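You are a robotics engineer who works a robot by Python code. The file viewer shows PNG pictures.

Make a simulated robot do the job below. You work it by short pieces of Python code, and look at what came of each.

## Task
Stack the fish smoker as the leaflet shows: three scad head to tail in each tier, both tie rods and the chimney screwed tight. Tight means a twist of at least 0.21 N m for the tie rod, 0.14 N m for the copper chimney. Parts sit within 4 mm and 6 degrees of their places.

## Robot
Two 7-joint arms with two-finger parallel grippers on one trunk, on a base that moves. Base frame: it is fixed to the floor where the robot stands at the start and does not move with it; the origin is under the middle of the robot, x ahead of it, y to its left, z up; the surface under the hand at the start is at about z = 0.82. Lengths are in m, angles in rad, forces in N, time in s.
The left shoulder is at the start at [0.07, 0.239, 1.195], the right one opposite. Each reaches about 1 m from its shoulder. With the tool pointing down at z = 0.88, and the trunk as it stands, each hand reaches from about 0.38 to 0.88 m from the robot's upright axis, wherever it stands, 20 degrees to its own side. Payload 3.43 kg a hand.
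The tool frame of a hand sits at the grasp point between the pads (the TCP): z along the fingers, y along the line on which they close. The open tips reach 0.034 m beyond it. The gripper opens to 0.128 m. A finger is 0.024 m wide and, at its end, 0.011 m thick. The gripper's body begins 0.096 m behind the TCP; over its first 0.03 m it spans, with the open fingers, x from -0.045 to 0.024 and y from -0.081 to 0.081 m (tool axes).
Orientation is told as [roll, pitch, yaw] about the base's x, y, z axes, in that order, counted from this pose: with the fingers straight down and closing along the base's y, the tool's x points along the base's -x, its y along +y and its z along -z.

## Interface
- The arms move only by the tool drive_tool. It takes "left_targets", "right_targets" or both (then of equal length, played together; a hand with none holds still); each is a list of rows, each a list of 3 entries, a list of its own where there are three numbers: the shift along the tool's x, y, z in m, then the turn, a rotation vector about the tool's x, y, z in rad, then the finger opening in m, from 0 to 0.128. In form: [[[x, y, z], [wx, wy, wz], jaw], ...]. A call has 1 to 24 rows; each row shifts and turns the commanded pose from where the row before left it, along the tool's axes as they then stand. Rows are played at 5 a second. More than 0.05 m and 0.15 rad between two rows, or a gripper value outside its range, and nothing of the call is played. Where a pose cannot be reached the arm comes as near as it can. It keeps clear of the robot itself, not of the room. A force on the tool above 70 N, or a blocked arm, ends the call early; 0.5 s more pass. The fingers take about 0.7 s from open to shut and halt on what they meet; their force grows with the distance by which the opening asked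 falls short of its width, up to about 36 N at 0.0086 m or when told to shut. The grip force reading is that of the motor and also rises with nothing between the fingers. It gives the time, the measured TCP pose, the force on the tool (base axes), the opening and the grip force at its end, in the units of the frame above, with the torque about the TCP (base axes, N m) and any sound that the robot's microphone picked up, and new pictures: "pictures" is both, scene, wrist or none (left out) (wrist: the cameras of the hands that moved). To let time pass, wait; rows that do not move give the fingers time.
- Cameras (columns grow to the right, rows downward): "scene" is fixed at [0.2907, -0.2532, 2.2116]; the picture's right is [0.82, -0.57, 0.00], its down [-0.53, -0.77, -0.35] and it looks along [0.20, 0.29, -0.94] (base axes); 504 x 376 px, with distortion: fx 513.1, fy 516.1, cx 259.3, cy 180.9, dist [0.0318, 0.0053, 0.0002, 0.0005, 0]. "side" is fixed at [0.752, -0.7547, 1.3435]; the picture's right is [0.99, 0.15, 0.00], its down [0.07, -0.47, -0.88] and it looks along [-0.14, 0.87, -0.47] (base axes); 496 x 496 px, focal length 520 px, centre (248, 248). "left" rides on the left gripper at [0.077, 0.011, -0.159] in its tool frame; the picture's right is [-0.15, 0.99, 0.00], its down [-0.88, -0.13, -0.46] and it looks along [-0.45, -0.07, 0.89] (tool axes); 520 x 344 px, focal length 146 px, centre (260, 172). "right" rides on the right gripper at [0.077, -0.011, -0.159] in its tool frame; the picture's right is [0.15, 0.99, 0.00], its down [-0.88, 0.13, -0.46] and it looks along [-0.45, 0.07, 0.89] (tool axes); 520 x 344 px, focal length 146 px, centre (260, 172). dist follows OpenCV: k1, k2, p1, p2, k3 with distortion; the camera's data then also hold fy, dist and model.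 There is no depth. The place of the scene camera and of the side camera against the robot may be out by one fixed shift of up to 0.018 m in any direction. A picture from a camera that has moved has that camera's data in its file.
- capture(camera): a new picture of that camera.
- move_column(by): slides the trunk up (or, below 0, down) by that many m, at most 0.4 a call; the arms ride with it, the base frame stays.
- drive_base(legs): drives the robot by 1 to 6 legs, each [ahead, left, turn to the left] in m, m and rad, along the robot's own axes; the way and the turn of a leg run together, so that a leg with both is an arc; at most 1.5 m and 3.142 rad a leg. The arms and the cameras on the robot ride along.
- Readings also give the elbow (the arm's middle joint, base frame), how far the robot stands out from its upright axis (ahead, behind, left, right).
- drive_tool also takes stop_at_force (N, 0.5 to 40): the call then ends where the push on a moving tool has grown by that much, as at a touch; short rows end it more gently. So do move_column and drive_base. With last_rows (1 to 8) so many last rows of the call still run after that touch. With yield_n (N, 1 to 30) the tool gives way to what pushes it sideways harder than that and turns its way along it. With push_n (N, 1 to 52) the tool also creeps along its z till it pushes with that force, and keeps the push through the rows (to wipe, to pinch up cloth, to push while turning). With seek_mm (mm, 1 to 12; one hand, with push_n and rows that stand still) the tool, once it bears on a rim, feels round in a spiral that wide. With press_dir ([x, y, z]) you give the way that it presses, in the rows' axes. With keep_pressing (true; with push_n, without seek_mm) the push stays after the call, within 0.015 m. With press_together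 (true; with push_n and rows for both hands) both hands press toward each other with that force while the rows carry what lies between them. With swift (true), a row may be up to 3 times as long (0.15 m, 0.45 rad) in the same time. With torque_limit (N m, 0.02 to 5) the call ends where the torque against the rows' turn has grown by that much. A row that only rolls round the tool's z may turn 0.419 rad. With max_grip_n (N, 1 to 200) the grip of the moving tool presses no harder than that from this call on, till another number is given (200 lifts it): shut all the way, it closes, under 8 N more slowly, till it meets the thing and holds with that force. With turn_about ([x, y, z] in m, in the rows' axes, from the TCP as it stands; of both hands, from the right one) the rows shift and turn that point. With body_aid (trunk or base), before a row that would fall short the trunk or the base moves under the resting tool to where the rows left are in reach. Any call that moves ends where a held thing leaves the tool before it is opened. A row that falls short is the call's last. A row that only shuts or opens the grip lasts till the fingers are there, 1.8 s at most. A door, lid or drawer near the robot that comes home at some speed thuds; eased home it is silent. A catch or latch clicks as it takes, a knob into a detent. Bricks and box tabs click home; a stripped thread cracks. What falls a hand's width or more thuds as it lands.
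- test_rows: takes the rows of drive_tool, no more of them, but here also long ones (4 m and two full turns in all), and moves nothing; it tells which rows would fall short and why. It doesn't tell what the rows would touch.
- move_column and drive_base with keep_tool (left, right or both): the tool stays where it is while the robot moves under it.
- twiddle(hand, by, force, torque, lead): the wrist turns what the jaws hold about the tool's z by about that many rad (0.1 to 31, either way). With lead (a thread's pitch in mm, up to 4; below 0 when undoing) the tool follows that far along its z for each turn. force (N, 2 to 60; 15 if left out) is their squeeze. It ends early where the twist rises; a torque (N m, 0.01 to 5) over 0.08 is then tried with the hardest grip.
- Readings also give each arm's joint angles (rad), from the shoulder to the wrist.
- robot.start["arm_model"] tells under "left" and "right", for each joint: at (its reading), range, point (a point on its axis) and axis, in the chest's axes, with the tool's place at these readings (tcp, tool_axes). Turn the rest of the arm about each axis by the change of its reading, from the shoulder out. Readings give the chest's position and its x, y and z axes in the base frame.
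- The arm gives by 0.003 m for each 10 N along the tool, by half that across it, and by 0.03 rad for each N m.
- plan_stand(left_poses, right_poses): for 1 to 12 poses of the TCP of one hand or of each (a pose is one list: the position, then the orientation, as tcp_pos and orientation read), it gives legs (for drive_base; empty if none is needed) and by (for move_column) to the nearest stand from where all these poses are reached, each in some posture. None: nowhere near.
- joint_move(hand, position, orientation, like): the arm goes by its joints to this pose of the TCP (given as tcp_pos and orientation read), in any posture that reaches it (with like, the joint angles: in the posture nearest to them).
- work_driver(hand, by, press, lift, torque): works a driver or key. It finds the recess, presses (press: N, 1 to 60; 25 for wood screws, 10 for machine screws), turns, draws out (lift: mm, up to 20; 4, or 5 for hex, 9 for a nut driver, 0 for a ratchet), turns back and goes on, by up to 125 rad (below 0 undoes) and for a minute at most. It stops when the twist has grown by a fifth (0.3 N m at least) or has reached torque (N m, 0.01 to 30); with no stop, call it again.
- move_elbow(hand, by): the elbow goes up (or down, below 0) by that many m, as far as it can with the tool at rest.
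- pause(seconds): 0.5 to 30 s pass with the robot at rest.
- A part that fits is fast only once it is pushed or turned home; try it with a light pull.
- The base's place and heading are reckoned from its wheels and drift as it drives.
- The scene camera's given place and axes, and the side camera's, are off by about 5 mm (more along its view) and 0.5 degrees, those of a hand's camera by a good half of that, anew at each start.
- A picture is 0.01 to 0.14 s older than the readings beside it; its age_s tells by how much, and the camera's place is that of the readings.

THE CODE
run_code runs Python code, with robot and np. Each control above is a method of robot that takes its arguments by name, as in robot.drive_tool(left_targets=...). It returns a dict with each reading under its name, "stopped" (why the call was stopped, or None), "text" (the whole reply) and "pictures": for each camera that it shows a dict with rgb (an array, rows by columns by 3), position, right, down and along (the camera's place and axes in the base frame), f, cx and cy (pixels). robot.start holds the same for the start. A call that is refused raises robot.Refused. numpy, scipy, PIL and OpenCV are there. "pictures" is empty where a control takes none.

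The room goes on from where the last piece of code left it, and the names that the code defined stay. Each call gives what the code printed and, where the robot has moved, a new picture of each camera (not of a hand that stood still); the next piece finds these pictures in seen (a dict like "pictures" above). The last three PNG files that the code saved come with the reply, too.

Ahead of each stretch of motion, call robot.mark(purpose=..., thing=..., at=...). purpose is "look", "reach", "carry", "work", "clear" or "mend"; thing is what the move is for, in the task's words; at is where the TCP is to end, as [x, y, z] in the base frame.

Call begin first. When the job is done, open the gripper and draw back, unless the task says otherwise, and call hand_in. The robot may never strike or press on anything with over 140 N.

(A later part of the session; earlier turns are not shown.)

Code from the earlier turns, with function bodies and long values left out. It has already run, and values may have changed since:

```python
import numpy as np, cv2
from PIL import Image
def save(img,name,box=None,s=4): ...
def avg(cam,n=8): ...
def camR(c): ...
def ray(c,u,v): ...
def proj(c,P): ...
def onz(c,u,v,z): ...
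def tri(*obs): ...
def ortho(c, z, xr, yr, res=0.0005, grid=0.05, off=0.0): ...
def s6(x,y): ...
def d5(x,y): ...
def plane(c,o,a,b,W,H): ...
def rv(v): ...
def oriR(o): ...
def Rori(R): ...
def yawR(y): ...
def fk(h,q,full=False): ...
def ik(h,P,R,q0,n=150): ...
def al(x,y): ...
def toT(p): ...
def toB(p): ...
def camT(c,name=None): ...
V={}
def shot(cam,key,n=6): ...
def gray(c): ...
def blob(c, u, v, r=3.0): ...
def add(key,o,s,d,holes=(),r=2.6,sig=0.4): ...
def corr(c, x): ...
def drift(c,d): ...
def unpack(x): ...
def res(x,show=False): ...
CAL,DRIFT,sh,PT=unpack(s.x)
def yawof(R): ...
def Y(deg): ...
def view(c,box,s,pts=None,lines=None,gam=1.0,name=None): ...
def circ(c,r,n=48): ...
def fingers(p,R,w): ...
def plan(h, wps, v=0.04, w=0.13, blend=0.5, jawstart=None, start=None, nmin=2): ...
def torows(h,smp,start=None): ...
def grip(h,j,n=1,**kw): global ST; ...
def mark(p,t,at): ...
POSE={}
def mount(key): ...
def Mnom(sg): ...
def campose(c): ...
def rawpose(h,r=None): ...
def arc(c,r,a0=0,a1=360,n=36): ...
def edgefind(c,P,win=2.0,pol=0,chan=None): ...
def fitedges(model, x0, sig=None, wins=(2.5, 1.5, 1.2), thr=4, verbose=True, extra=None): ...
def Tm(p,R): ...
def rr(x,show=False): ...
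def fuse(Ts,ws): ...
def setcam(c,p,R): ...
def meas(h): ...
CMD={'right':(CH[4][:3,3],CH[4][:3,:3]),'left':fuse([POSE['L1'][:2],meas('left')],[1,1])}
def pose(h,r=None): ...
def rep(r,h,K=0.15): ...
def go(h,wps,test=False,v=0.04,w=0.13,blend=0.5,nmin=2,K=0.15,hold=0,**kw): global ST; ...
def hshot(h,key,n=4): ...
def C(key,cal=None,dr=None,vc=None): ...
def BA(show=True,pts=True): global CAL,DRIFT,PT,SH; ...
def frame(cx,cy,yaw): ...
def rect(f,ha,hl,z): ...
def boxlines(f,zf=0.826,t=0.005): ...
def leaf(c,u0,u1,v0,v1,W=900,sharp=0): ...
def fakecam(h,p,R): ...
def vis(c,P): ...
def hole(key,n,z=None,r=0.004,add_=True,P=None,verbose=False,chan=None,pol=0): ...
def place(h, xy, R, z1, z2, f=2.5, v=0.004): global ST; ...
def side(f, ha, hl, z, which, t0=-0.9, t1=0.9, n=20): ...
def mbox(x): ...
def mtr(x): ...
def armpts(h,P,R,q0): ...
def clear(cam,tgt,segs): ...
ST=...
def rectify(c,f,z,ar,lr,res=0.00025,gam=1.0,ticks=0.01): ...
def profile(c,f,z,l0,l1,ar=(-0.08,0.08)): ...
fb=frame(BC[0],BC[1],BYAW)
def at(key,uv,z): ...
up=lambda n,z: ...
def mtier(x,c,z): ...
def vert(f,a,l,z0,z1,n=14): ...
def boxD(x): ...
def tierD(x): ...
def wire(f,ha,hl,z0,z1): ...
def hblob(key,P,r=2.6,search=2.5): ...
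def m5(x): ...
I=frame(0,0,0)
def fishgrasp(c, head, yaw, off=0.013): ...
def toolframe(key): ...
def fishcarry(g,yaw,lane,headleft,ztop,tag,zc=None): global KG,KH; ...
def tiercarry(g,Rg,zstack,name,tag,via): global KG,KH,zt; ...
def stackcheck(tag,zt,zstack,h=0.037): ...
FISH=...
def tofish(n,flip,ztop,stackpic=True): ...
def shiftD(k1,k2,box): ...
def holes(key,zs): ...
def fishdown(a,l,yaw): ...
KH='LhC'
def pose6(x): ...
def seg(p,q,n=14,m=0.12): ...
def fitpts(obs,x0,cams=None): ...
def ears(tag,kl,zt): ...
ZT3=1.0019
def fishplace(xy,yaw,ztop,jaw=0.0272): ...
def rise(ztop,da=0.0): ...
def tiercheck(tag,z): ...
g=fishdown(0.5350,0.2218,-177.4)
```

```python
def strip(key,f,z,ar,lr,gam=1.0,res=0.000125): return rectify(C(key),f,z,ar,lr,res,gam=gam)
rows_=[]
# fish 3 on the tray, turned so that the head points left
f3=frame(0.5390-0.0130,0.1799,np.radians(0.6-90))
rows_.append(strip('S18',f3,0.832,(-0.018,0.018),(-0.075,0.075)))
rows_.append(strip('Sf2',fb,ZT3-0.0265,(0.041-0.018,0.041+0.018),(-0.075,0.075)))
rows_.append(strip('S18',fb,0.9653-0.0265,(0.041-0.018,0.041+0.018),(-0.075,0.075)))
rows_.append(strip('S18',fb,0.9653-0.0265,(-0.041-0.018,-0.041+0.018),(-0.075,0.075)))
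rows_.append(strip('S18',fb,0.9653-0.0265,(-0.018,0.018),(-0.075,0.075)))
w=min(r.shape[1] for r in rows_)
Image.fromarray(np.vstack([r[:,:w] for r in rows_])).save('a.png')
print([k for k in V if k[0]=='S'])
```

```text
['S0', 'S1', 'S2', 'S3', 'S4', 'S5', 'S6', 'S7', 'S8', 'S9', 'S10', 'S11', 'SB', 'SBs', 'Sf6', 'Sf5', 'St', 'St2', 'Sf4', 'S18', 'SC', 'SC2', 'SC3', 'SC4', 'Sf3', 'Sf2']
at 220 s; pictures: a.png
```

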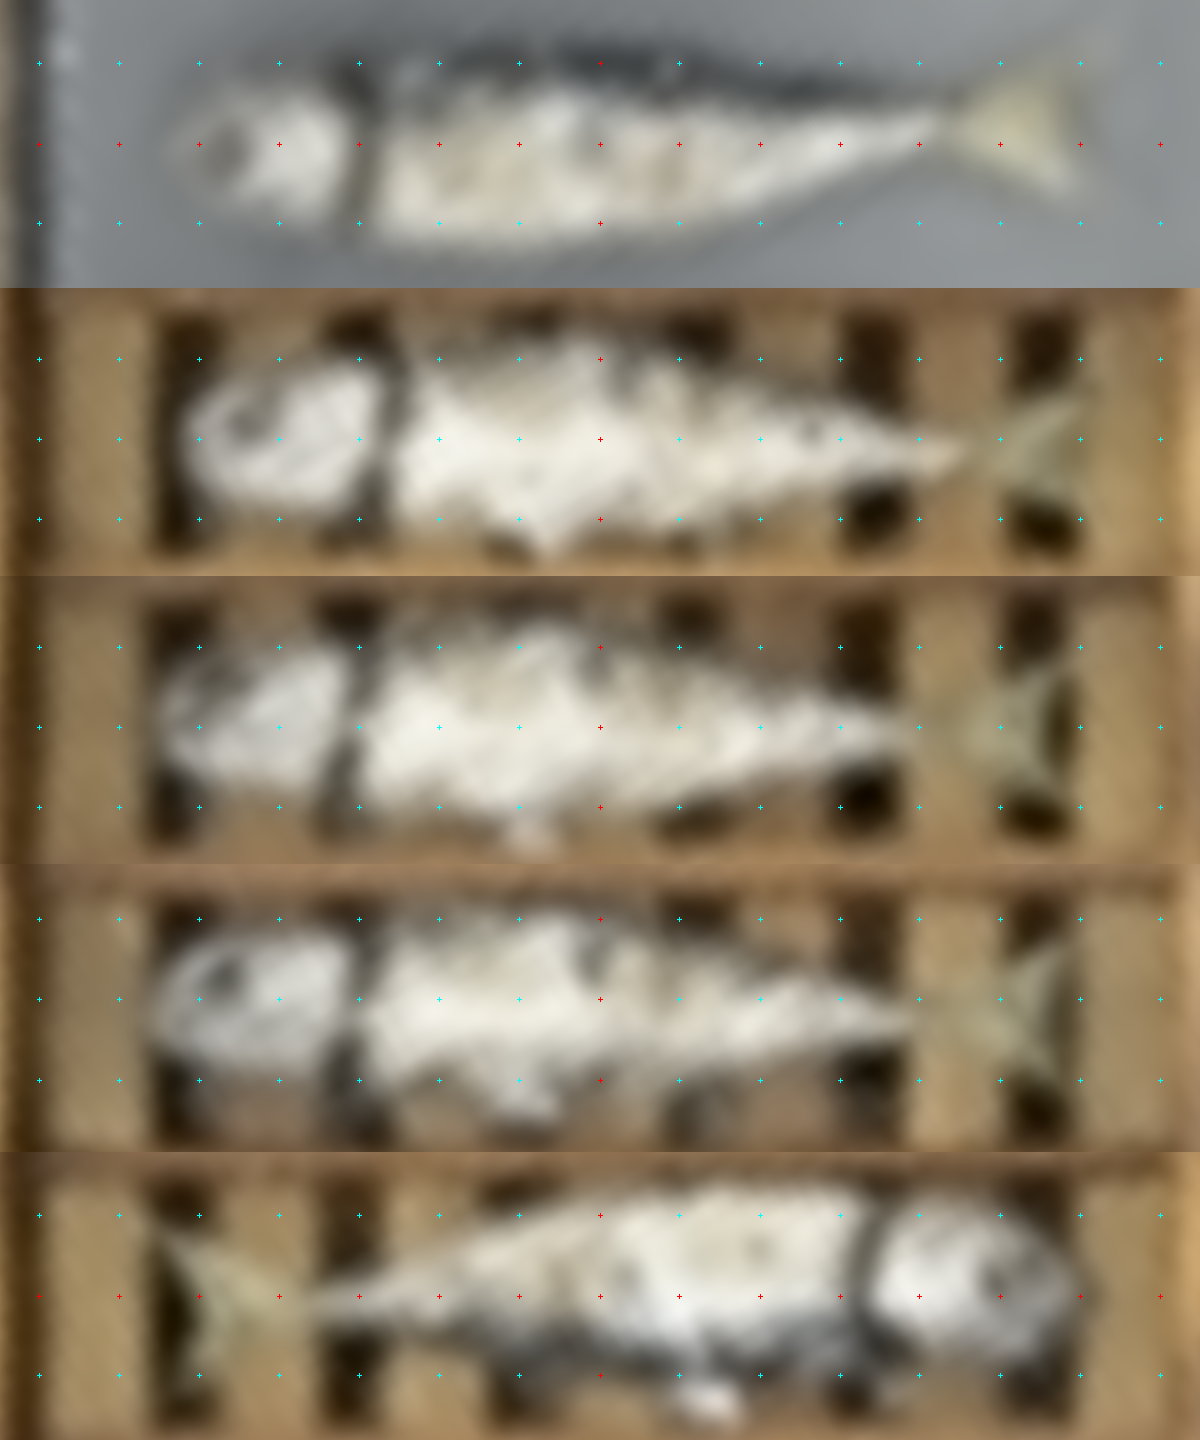

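```python
mark('carry','scad',(0.5036,-0.2143,ZT3+0.001))
r=place('left',(0.5038,-0.2143),Y(-88.8),ZT3+0.014,ZT3-0.002,v=0.006,f=2.5)
c=hshot('left','Lp2'); shot('side','Dp2',8)
def lanepic(k,ztop,lane): return rectify(C(k),fb,ztop-0.024,(lane*0.041-0.03,lane*0.041+0.03),(-0.075,0.11),0.000125,gam=0.9)
Image.fromarray(np.vstack([lanepic('Lp2',ZT3,-1),lanepic('Lt2',0.9653,-1)])).save('a.png')
for k,z in (('Lp2',ZT3),('Lt2',0.9653)):
    P,r_,uv=hole(k,'bLh',P=up('bLh',z),add_=False); print(k,((P-up('bLh',z))*1000).round(2),POSE[k][0])
holes('Dp2',[(ZT3,'bRh')])
```

```text
left t 222.5 p [ 0.5034 -0.2144  1.0033] rpy [  0.08   0.15 -88.78] (meas-cmd [-0.4 -0.1  3.4] [ 2.6 -1.4  0.4] ) w 0.0237 grip 5.2 F [ 0.1 -0.2 -0.1] T [ 0.008  0.018 -0.02 ] q [ 1.66  0.2  -1.5   2.14  1.69 -1.59  0.41] stopped: stopped in row 8 (left hand): the force on the tool changed by as much as was asked; the commanded pose now lies on the row's line, as far along as the tool got
   ["stopped in row 8 (left hand): the force on the tool changed by as much as was asked; the commanded pose now lies on the row's line, as far along as the tool got"]
Lp2 [-0.02 -0.59  0.  ] [ 0.5036 -0.2143  1.0033]
Lt2 [-1.06 -0.01  0.  ] [ 0.5019 -0.2143  0.9678]
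Dp2 bRh 1.0019 [1.01 0.07 0.  ] a (if l=0): 0.99
at 223 s; pictures: scene, left, side, a.png
```

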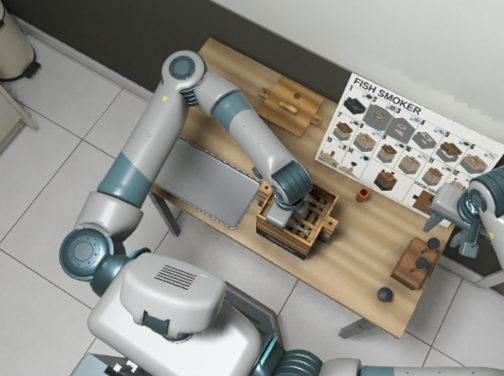

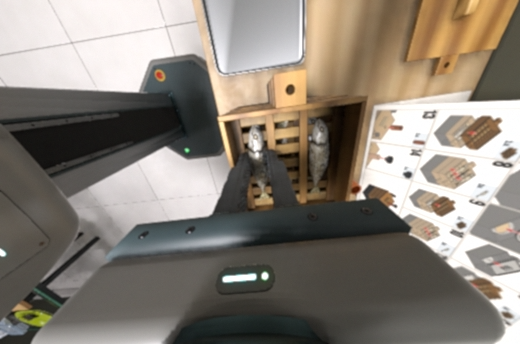

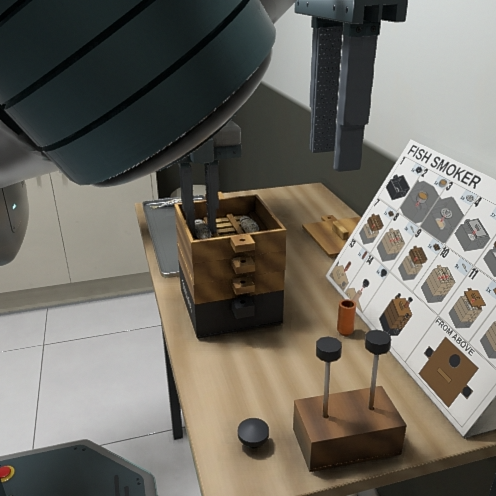

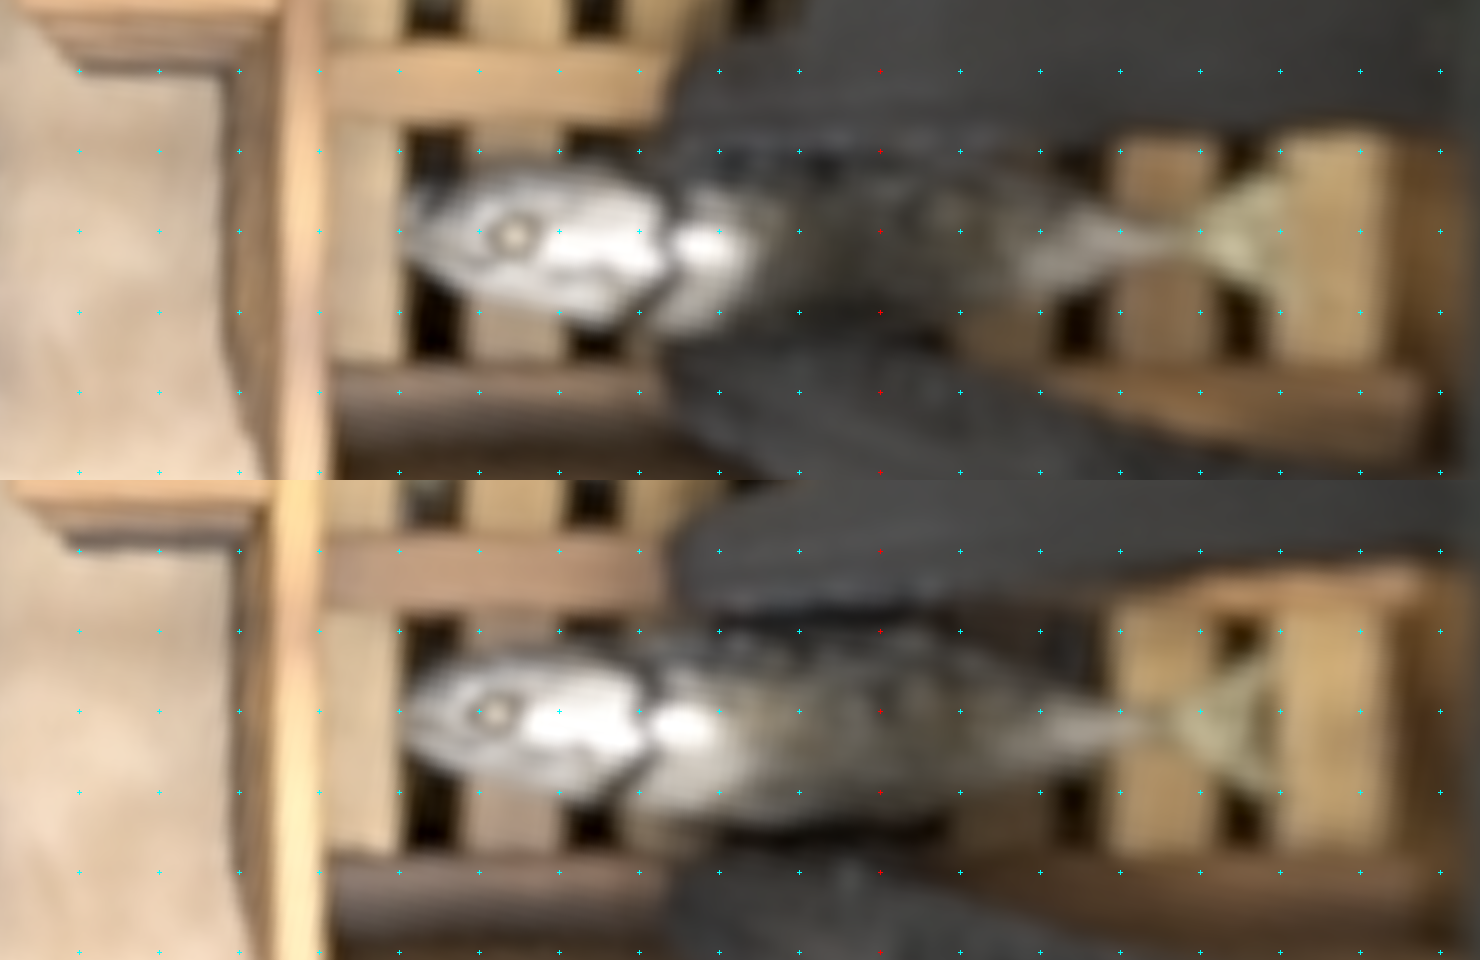

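```python
p,R=CMD['left']
go('left',[((p[0]+0.0002,p[1]+0.0016,p[2]),R,None)],v=0.003,K=0.05)
mark('clear','scad',(p[0],p[1],ZT3+0.024))
grip('left',0.0274)
p,R=CMD['left']
mark('mend','scad',(0.5843,-0.2145,ZT3+0.002))
go('left',[((p[0]+0.0005,p[1],ZT3+0.016),R,None)],v=0.009)
go('left',[((p[0]+0.002,p[1],ZT3+0.028),R,None),((0.5843,-0.2145,ZT3+0.028),R,None),((0.5843,-0.2145,ZT3+0.021),R,None)],v=0.02,hold=1)
c=hshot('left','Lm3'); shot('side','Dm3',8)
Image.fromarray(np.hstack([rectify(c,toolframe('Lm3'),ZT3-0.025,(-0.085,0.085),(-0.045,0.045),0.0002),view(C('Dm3'),(172,175,298,260),10,gam=0.65)])).save('a.png')
holes('Dm3',[(ZT3,'bRh')])
```

```text
left t 223.3 p [ 0.5038 -0.2129  1.0039] rpy [  0.     0.09 -88.79] (meas-cmd [-0.3 -0.3  1.3] [2.5 0.4 0.3] ) w 0.0237 grip 4.8 F [-0.3  0.7 -0.5] T [ 0.009 -0.004 -0.02 ] q [ 1.67  0.2  -1.5   2.15  1.69 -1.59  0.4 ] stopped: None
left t 224.1 p [ 0.5037 -0.2128  1.0041] rpy [ -0.01   0.14 -88.79] (meas-cmd [-0.5 -0.2  1.5] [3.8 0.8 0.3] ) w 0.0277 grip 0.0 F [-0.7 -0.3  0.3] T [-0.005  0.013  0.01 ] q [ 1.67  0.2  -1.5   2.14  1.7  -1.6   0.4 ] stopped: None
left t 225.1 p [ 0.5047 -0.2129  1.0179] rpy [ -0.04   0.13 -88.78] (meas-cmd [ 0.8 -0.2 -0. ] [2.4 1.6 0.4] ) w 0.0277 grip 0.1 F [-0.2  0.6 -0.8] T [-0.017  0.062 -0.04 ] q [ 1.69  0.2  -1.48  2.14  1.72 -1.61  0.4 ] stopped: None
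left t 227.0 p [ 0.5844 -0.2146  1.0236] rpy [ -0.05   0.14 -88.78] (meas-cmd [ 0.3 -0.2  1.5] [2.7 1.9 0.3] ) w 0.0277 grip 0.1 F [ 0.2 -0.5  0. ] T [ 0.007  0.041 -0.01 ] q [ 1.68  0.22 -1.5   1.92  1.7  -1.63  0.16] stopped: None
Dm3 bRh 1.0019 [0.98 0.07 0.  ] a (if l=0): 0.96
at 227 s; pictures: scene, left, side, a.png
```

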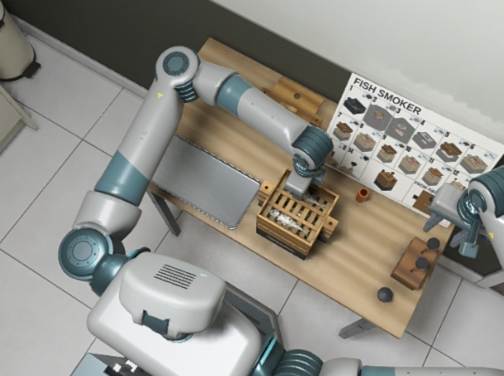

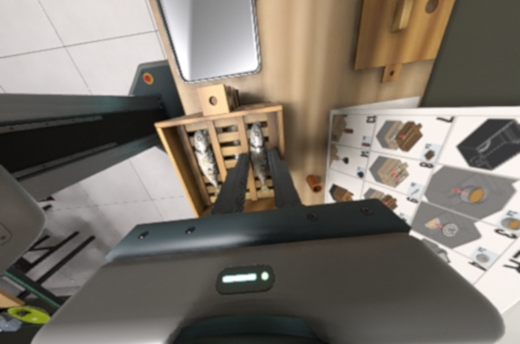

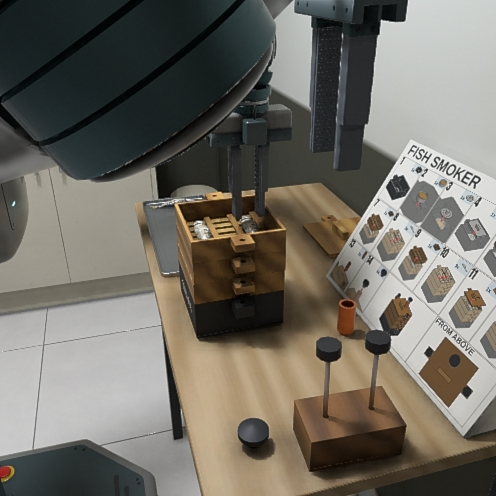

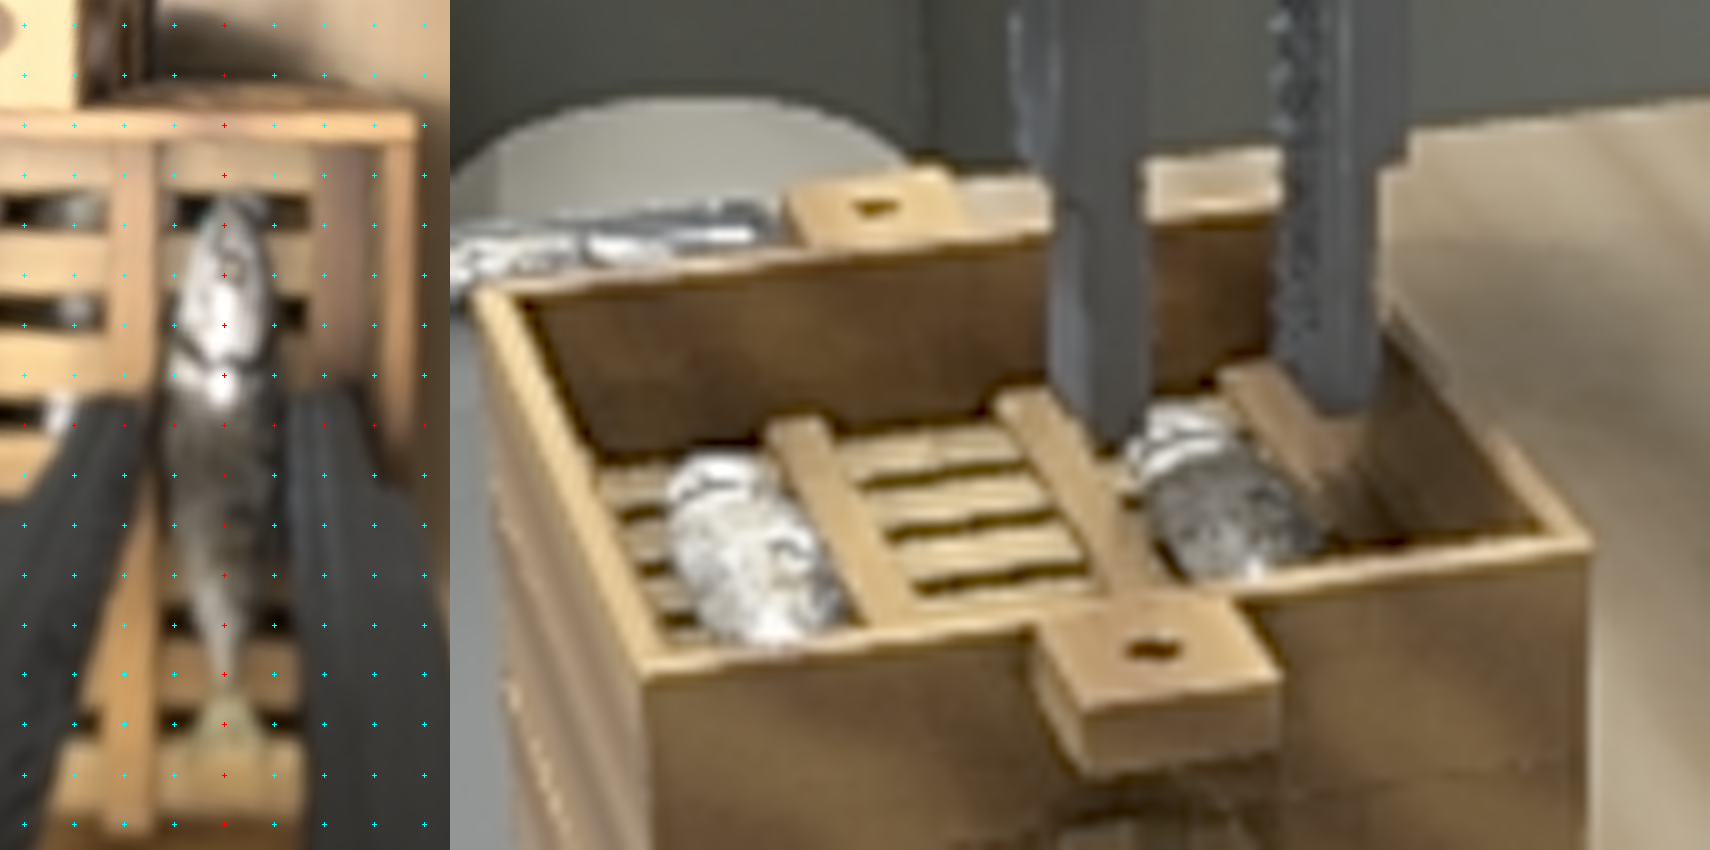

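```python
R=Y(-88.8)
go('left',[((0.5843,-0.2145,ZT3+0.003),R,None)],v=0.008,stop_at_force=3)
if not ST['stopped']:
    grip('left',0.0,max_grip_n=8)
    p,R=CMD['left']
    go('left',[((p[0]+0.0005,p[1]+0.0015,p[2]+0.0012),R,None),((p[0]+0.001,p[1]+0.0032,p[2]),R,None)],v=0.003,K=0.05)
c=hshot('left','Lp3'); shot('side','Dp3',8)
Image.fromarray(np.vstack([lanepic('Lp3',ZT3,1),lanepic('Lt2',0.9653,-1),lanepic('Lp3',ZT3,-1),lanepic('Lt2',0.9653,1)])).save('a.png')
holes('Dp3',[(ZT3,'bRh')])
```

```text
left t 228.3 p [ 0.5851 -0.2141  1.005 ] rpy [ -0.03   0.11 -88.77] (meas-cmd [1.6 0.7 0.3] [3.7 1.1 0.9] ) w 0.0277 grip 0.0 F [0.5 0.2 1.2] T [-0.009  0.004  0.01 ] q [ 1.65  0.22 -1.52  1.93  1.66 -1.62  0.16] stopped: None
left t 228.9 p [ 0.5843 -0.2146  1.0051] rpy [  0.     0.02 -88.8 ] (meas-cmd [-0.4 -0.4  0.3] [-0.6 -0.4 -0.2] ) w 0.0233 grip 6.4 F [-0.5 -0.1 -0.2] T [-0.054  0.002  0.01 ] q [ 1.65  0.23 -1.51  1.93  1.66 -1.61  0.16] stopped: None
left t 229.8 p [ 0.586  -0.2114  1.005 ] rpy [  0.05  -0.02 -88.8 ] (meas-cmd [ 1.  -0.2  0. ] [-1.6 -2.  -0.2] ) w 0.0233 grip 5.6 F [ 0.1 -0.7  2.5] T [-0.026 -0.01   0.   ] q [ 1.65  0.23 -1.51  1.94  1.66 -1.61  0.16] stopped: None
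Dp3 bRh 1.0019 [0.96 0.08 0.  ] a (if l=0): 0.93
at 230 s; pictures: scene, left, side, a.png
```

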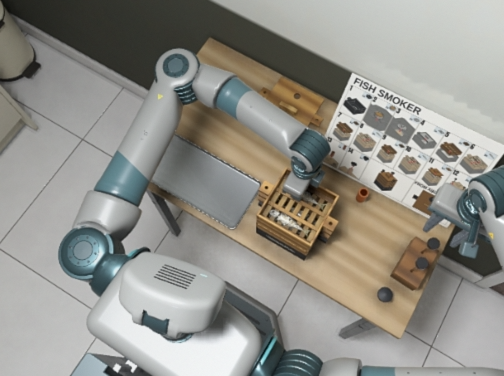

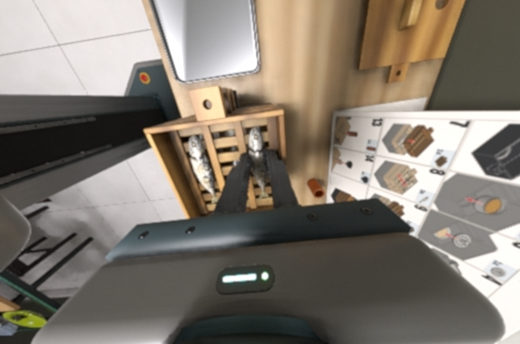

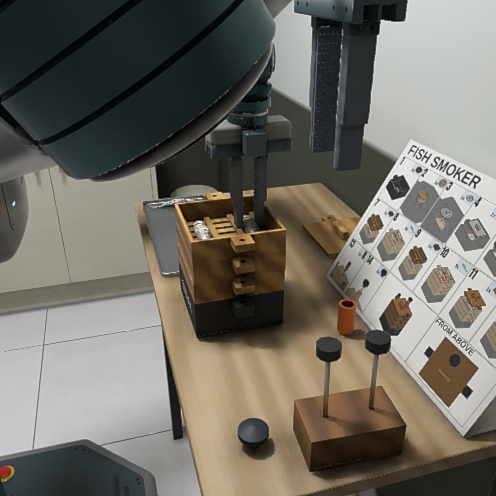

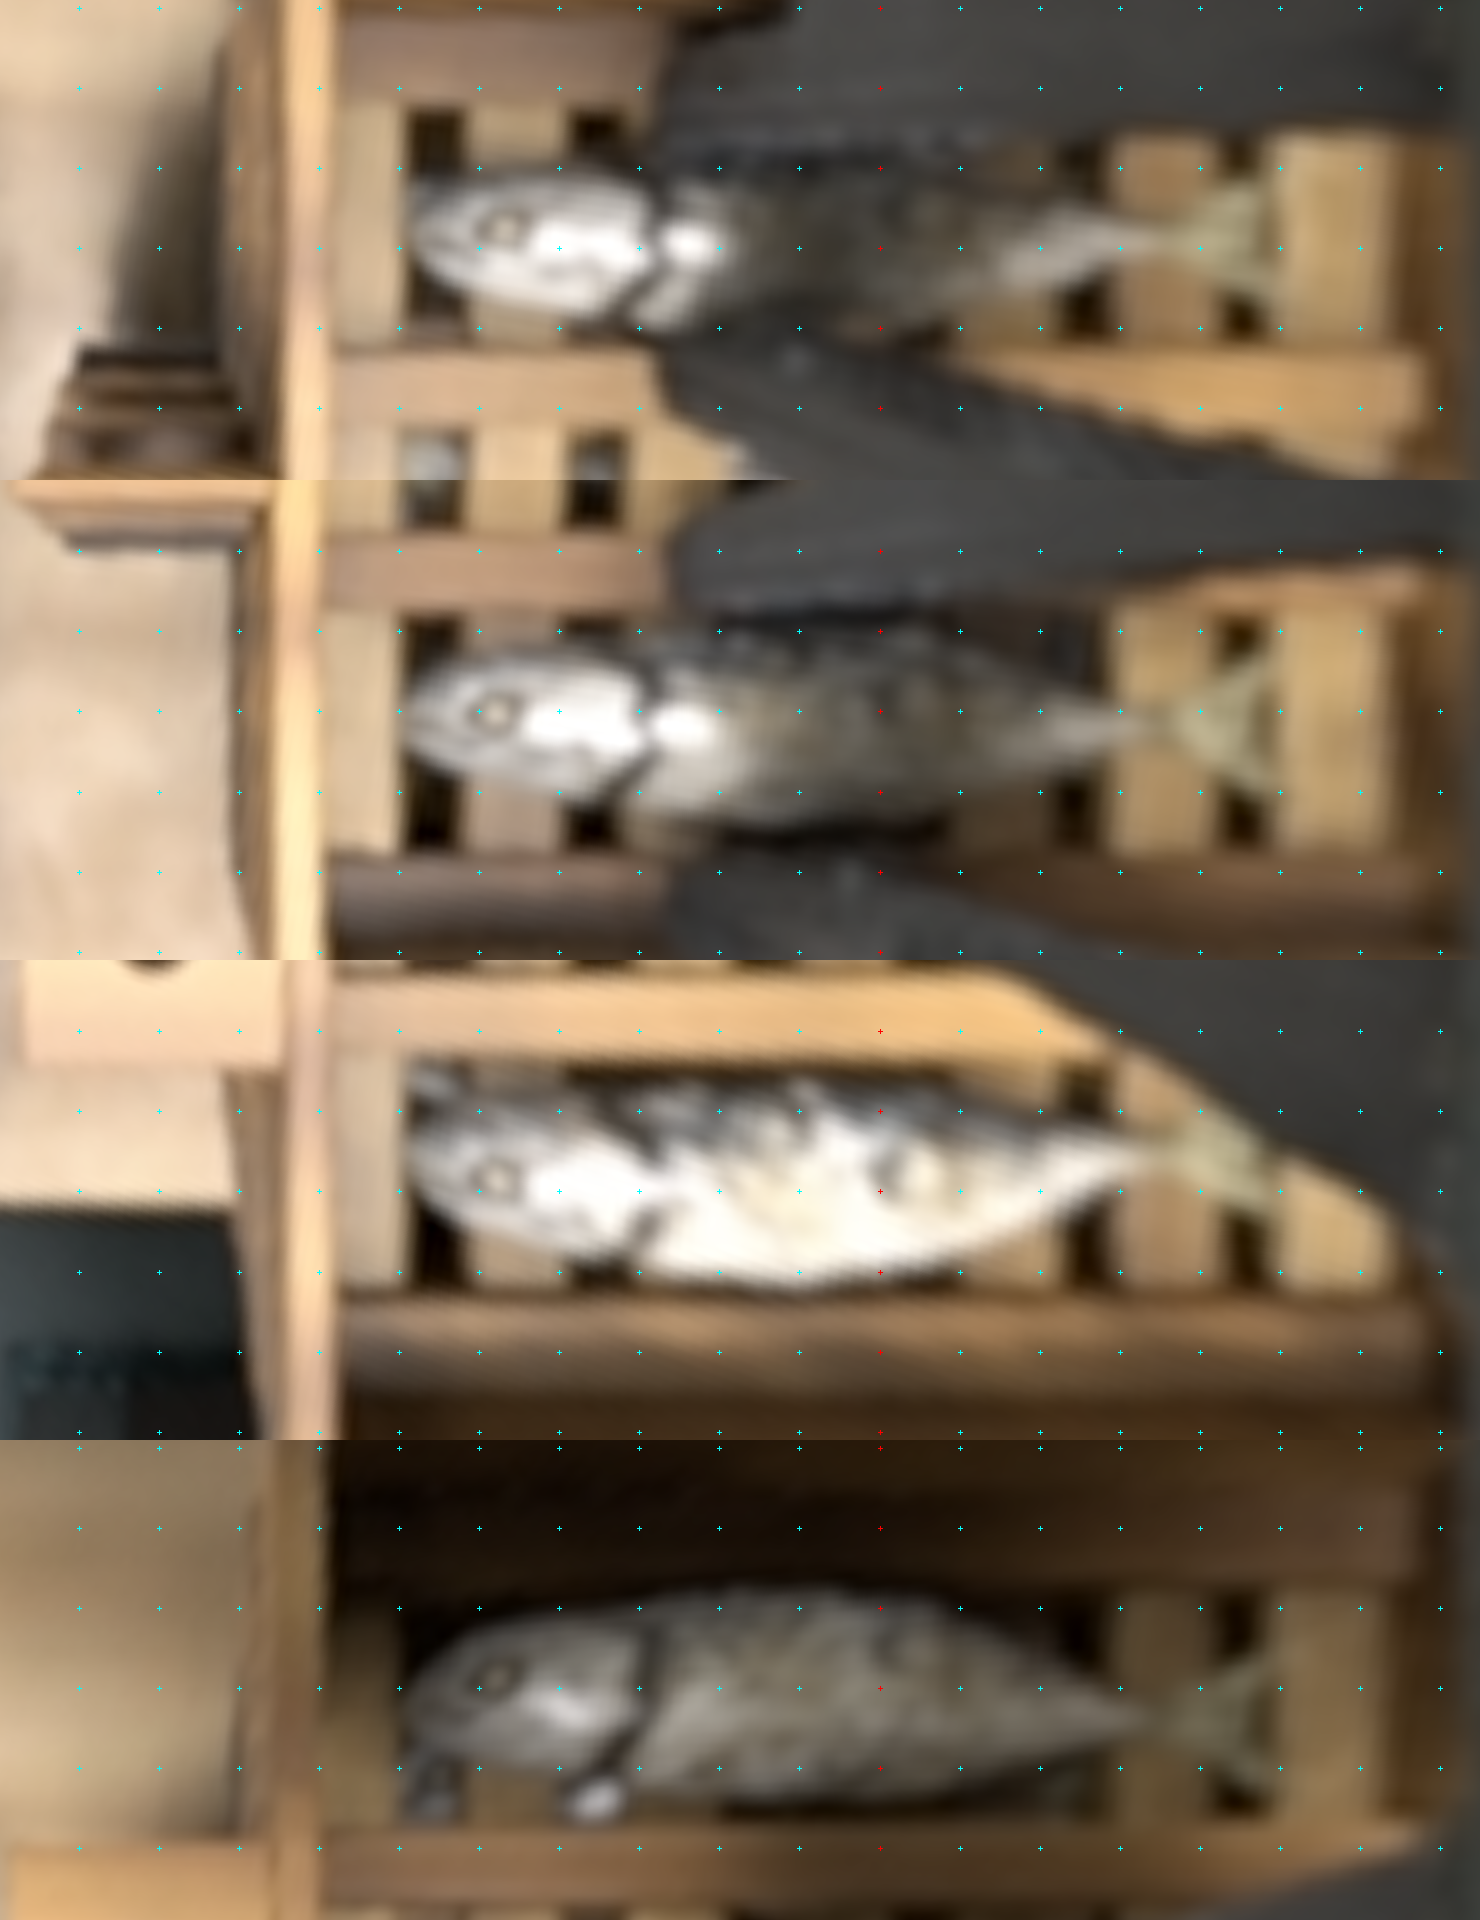

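```python
p,R=CMD['left']
mark('clear','scad',(p[0],p[1],ZT3+0.064))
grip('left',0.0268)
rise(ZT3,-0.0008)
FISH[1]=(0.5312,0.2597,1.0)
tofish(1,False,ZT3); tiercheck('f1',ZT3)
```

```text
left t 230.4 p [ 0.5856 -0.2104  1.0045] rpy [  0.02   0.01 -88.78] (meas-cmd [ 0.1  1.6 -0.9] [-0.3 -0.8  0.4] ) w 0.0266 grip 0.1 F [-0.5  0.6 -0.1] T [ 0.005 -0.013  0.03 ] q [ 1.64  0.24 -1.52  1.94  1.66 -1.61  0.15] stopped: None
left t 231.6 p [ 0.5845 -0.2106  1.0321] rpy [  0.01   0.01 -88.8 ] (meas-cmd [-0.5  0.9  0.3] [-0.4 -0.  -0.3] ) w 0.0266 grip 0.0 F [ 0.1  0.4 -0.4] T [ 0.056 -0.046  0.03 ] q [ 1.68  0.23 -1.48  1.93  1.71 -1.64  0.15] stopped: None
left t 236.3 p [0.5311 0.2596 0.8894] rpy [-0.11 -0.14  0.96] (meas-cmd [-0.3 -0.3 -1.2] [-3.9 -4.8 -1.5] ) w 0.0297 grip 0.1 F [-0.1 -0.1  0.7] T [ 0.009 -0.004  0.01 ] q [ 1.46  1.4  -1.66  2.2   1.43 -1.41  0.82] stopped: None
EST [0.5311 0.2596 0.8894] CMD [0.5312 0.2597 0.8898]
Df1 bRh 1.0019 [1.05 0.06 0.  ] a (if l=0): 1.03
Df1 bLh 1.0019 [ 0.7  -0.24  0.  ] a (if l=0): 0.75
bLh [ 0.51 -1.09  0.  ]
bRh [ 0.52 -1.05  0.  ]
at 236 s; pictures: scene, left, side, a.png
```

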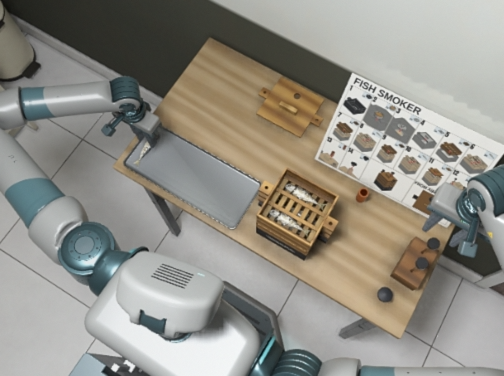

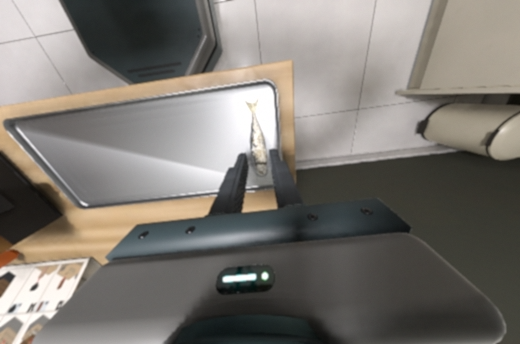

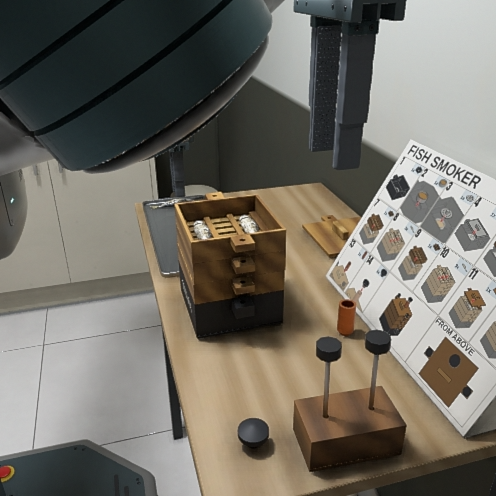

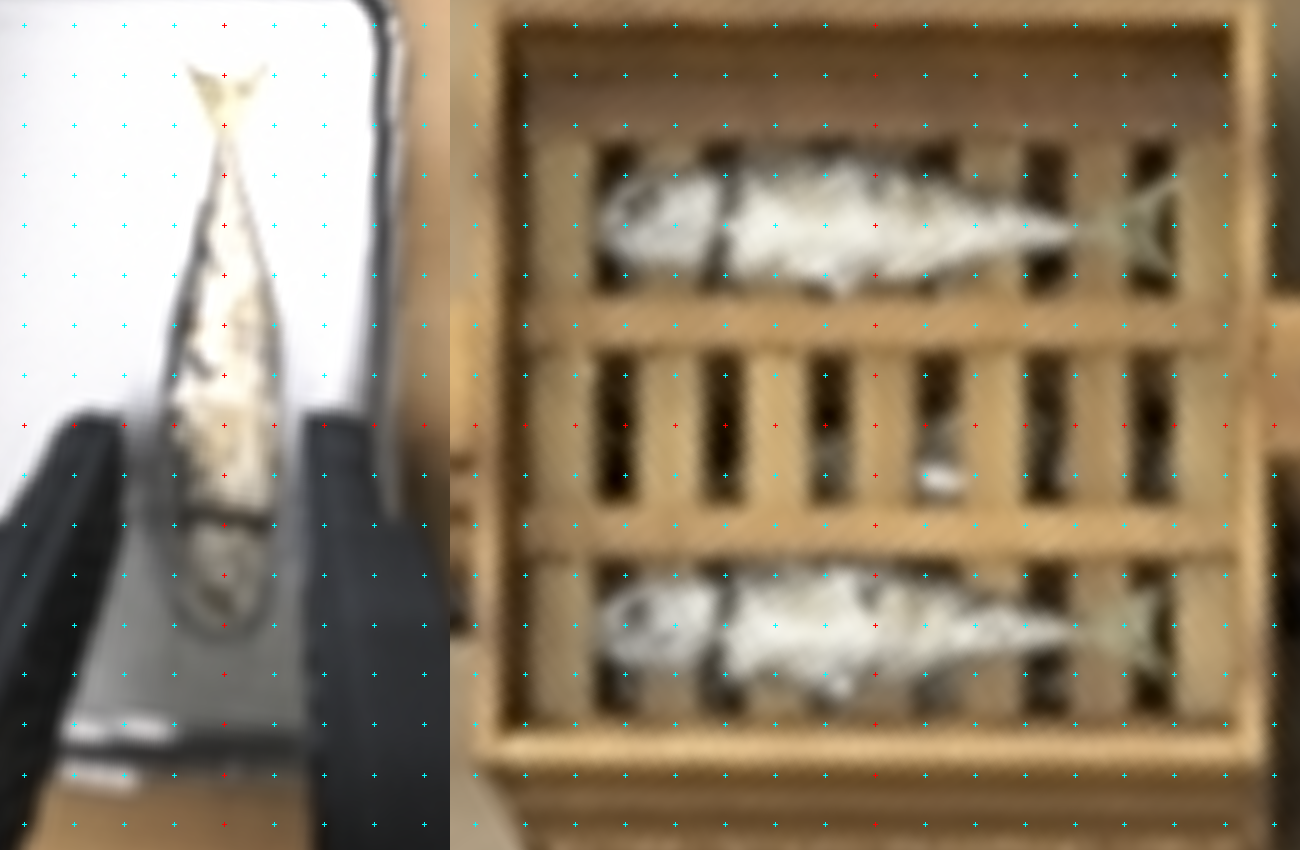

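```python
g=fishdown(0.5283,0.2590,0.9)
if g is not None:
    fishcarry(g,0.9,0,False,ZT3,'1')
```

```text
left t 238.1 p [0.5282 0.2589 0.8607] rpy [-0.11 -0.06  0.92] (meas-cmd [-0.1 -0.1 -2.1] [-3.8 -2.3  0.6] ) w 0.0297 grip 0.0 F [-0.3 -0.3  0. ] T [ 0.037 -0.016 -0.03 ] q [ 1.4   1.39 -1.69  2.19  1.38 -1.35  0.84] stopped: None
left t 238.8 p [0.5281 0.2591 0.8607] rpy [-0.02  0.01  0.9 ] (meas-cmd [-0.3  0.1 -1.6] [ 0.6  0.9 -0.1] ) w 0.0237 grip 7.6 F [-0.5  0.2  0.7] T [-0.034 -0.029  0.03 ] q [ 1.4   1.39 -1.69  2.19  1.38 -1.36  0.84] stopped: None
left t 244.1 p [ 0.5451 -0.2395  1.0385] rpy [  0.08  -0.03 -89.04] (meas-cmd [1.1 2.2 1.2] [-0.9 -2.7  3.7] ) w 0.0237 grip 6.6 F [ 0.6 -0.1 -0.7] T [ 0.024 -0.021  0.01 ] q [ 1.7   0.16 -1.48  1.98  1.72 -1.62  0.28] stopped: None
CMD [ 0.5447 -0.2402  1.0381] EST [ 0.5451 -0.2395  1.0385]
at 244 s; pictures: scene, left, side, a.png, b.png
```

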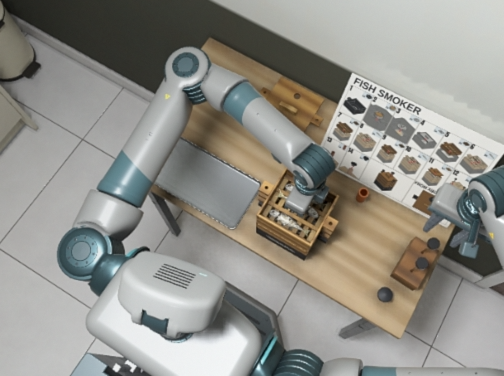

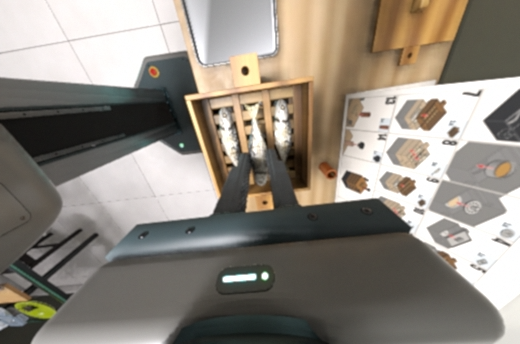

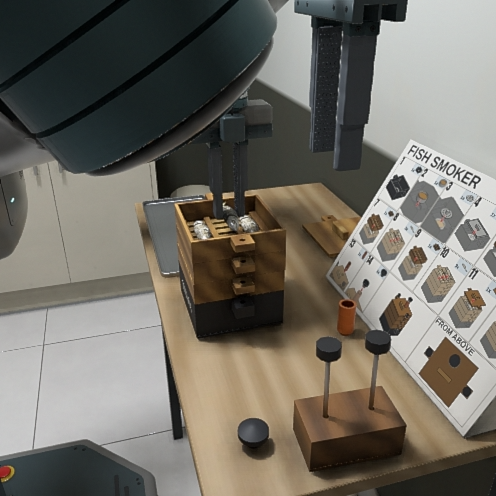

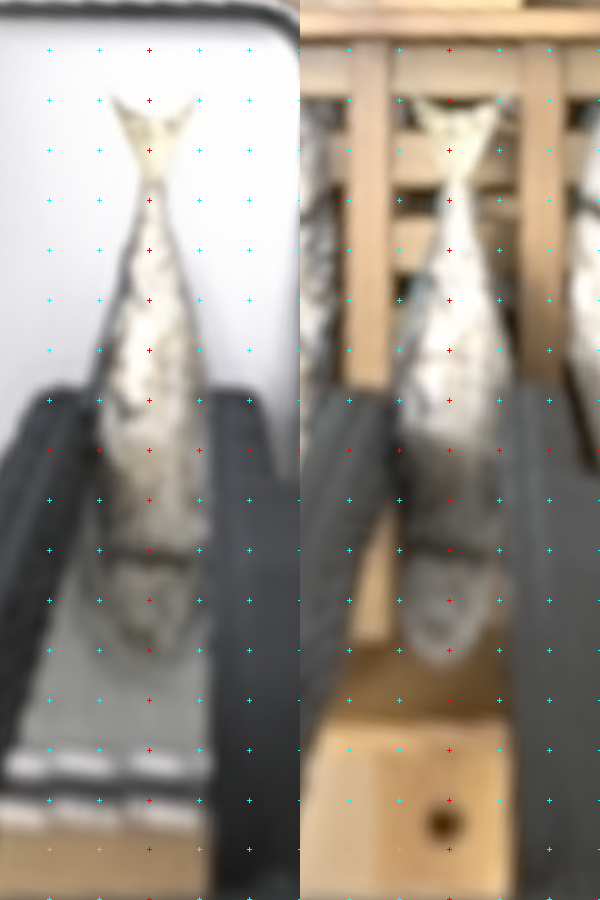

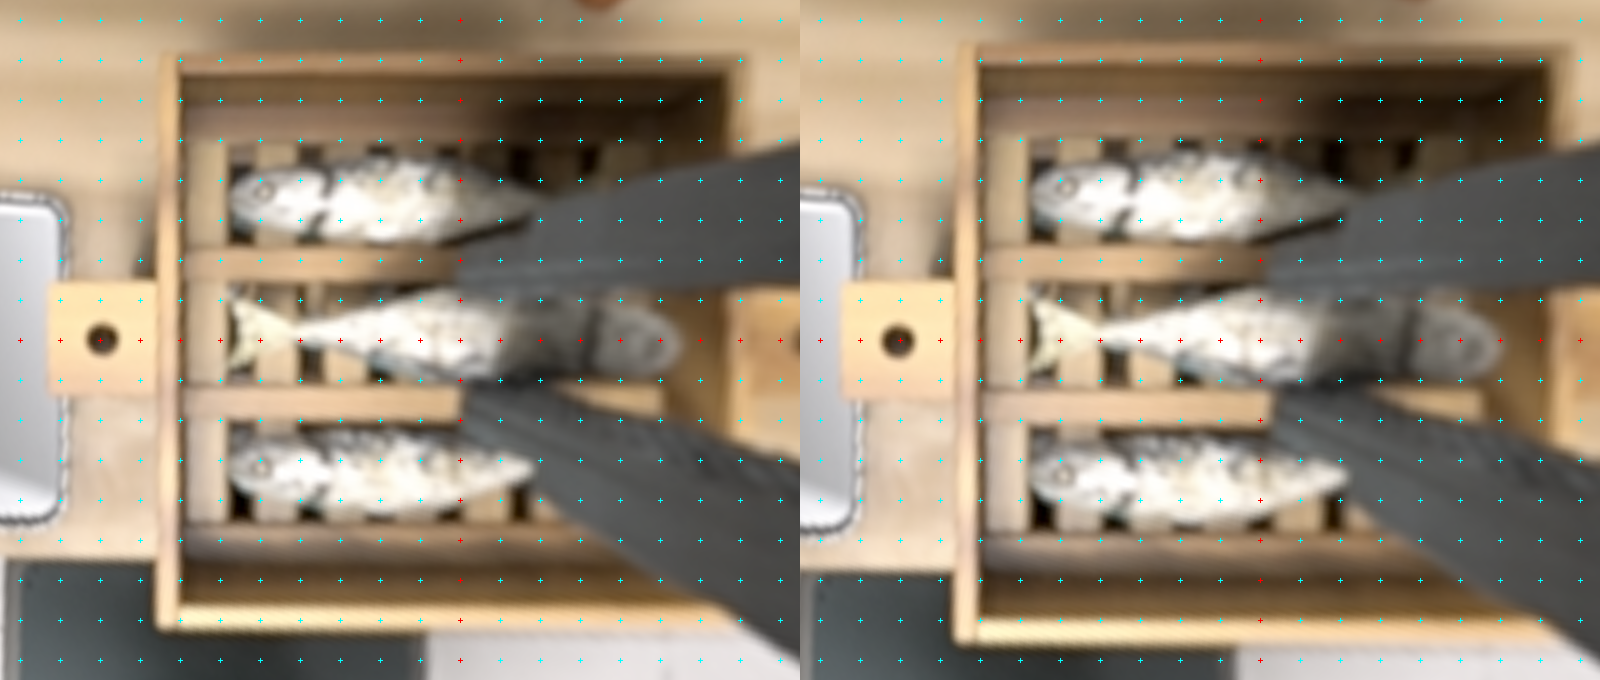

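```python
mark('carry','scad',(0.5442,-0.2420,ZT3+0.001))
r=place('left',(0.5442,-0.2419),Y(-87.5),ZT3+0.014,ZT3-0.002,v=0.006,f=2.5)
c=hshot('left','Lp1'); shot('side','Dp1',8)
Image.fromarray(rectify(c,fb,ZT3-0.026,(-0.08,0.08),(-0.08,0.08),0.00016,gam=0.9)).save('a.png')
holes('Dp1',[(ZT3,'bRh')])
# the lid, from the standing pictures
print(PT['lLh'],PT['lRh'])
ims=[rectify(C(k),I,0.834,(0.77,0.95),(-0.15,0.085),0.0003,gam=0.9) for k in ('Sf1','Lh1')]
Image.fromarray(np.hstack(ims)).save('b.png')
```

```text
left t 246.5 p [ 0.5453 -0.2426  1.0036] rpy [  0.09  -0.06 -87.46] (meas-cmd [ 1.1 -0.7  3.7] [-0.9 -1.6  0.7] ) w 0.0236 grip 6.3 F [-0.1 -0.2 -1. ] T [-0.002 -0.054 -0.02 ] q [ 1.66  0.15 -1.54  1.99  1.67 -1.58  0.31] stopped: stopped in row 8 (left hand): the force on the tool changed by as much as was asked; the commanded pose now lies on the row's line, as far along as the tool got
   ["stopped in row 8 (left hand): the force on the tool changed by as much as was asked; the commanded pose now lies on the row's line, as far along as the tool got"]
Dp1 bRh 1.0019 [0.96 0.11 0.  ] a (if l=0): 0.93
[0.8597 0.0573 0.8341] [ 0.8608 -0.1267  0.8342]
at 246 s; pictures: scene, left, side, a.png, b.png
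```

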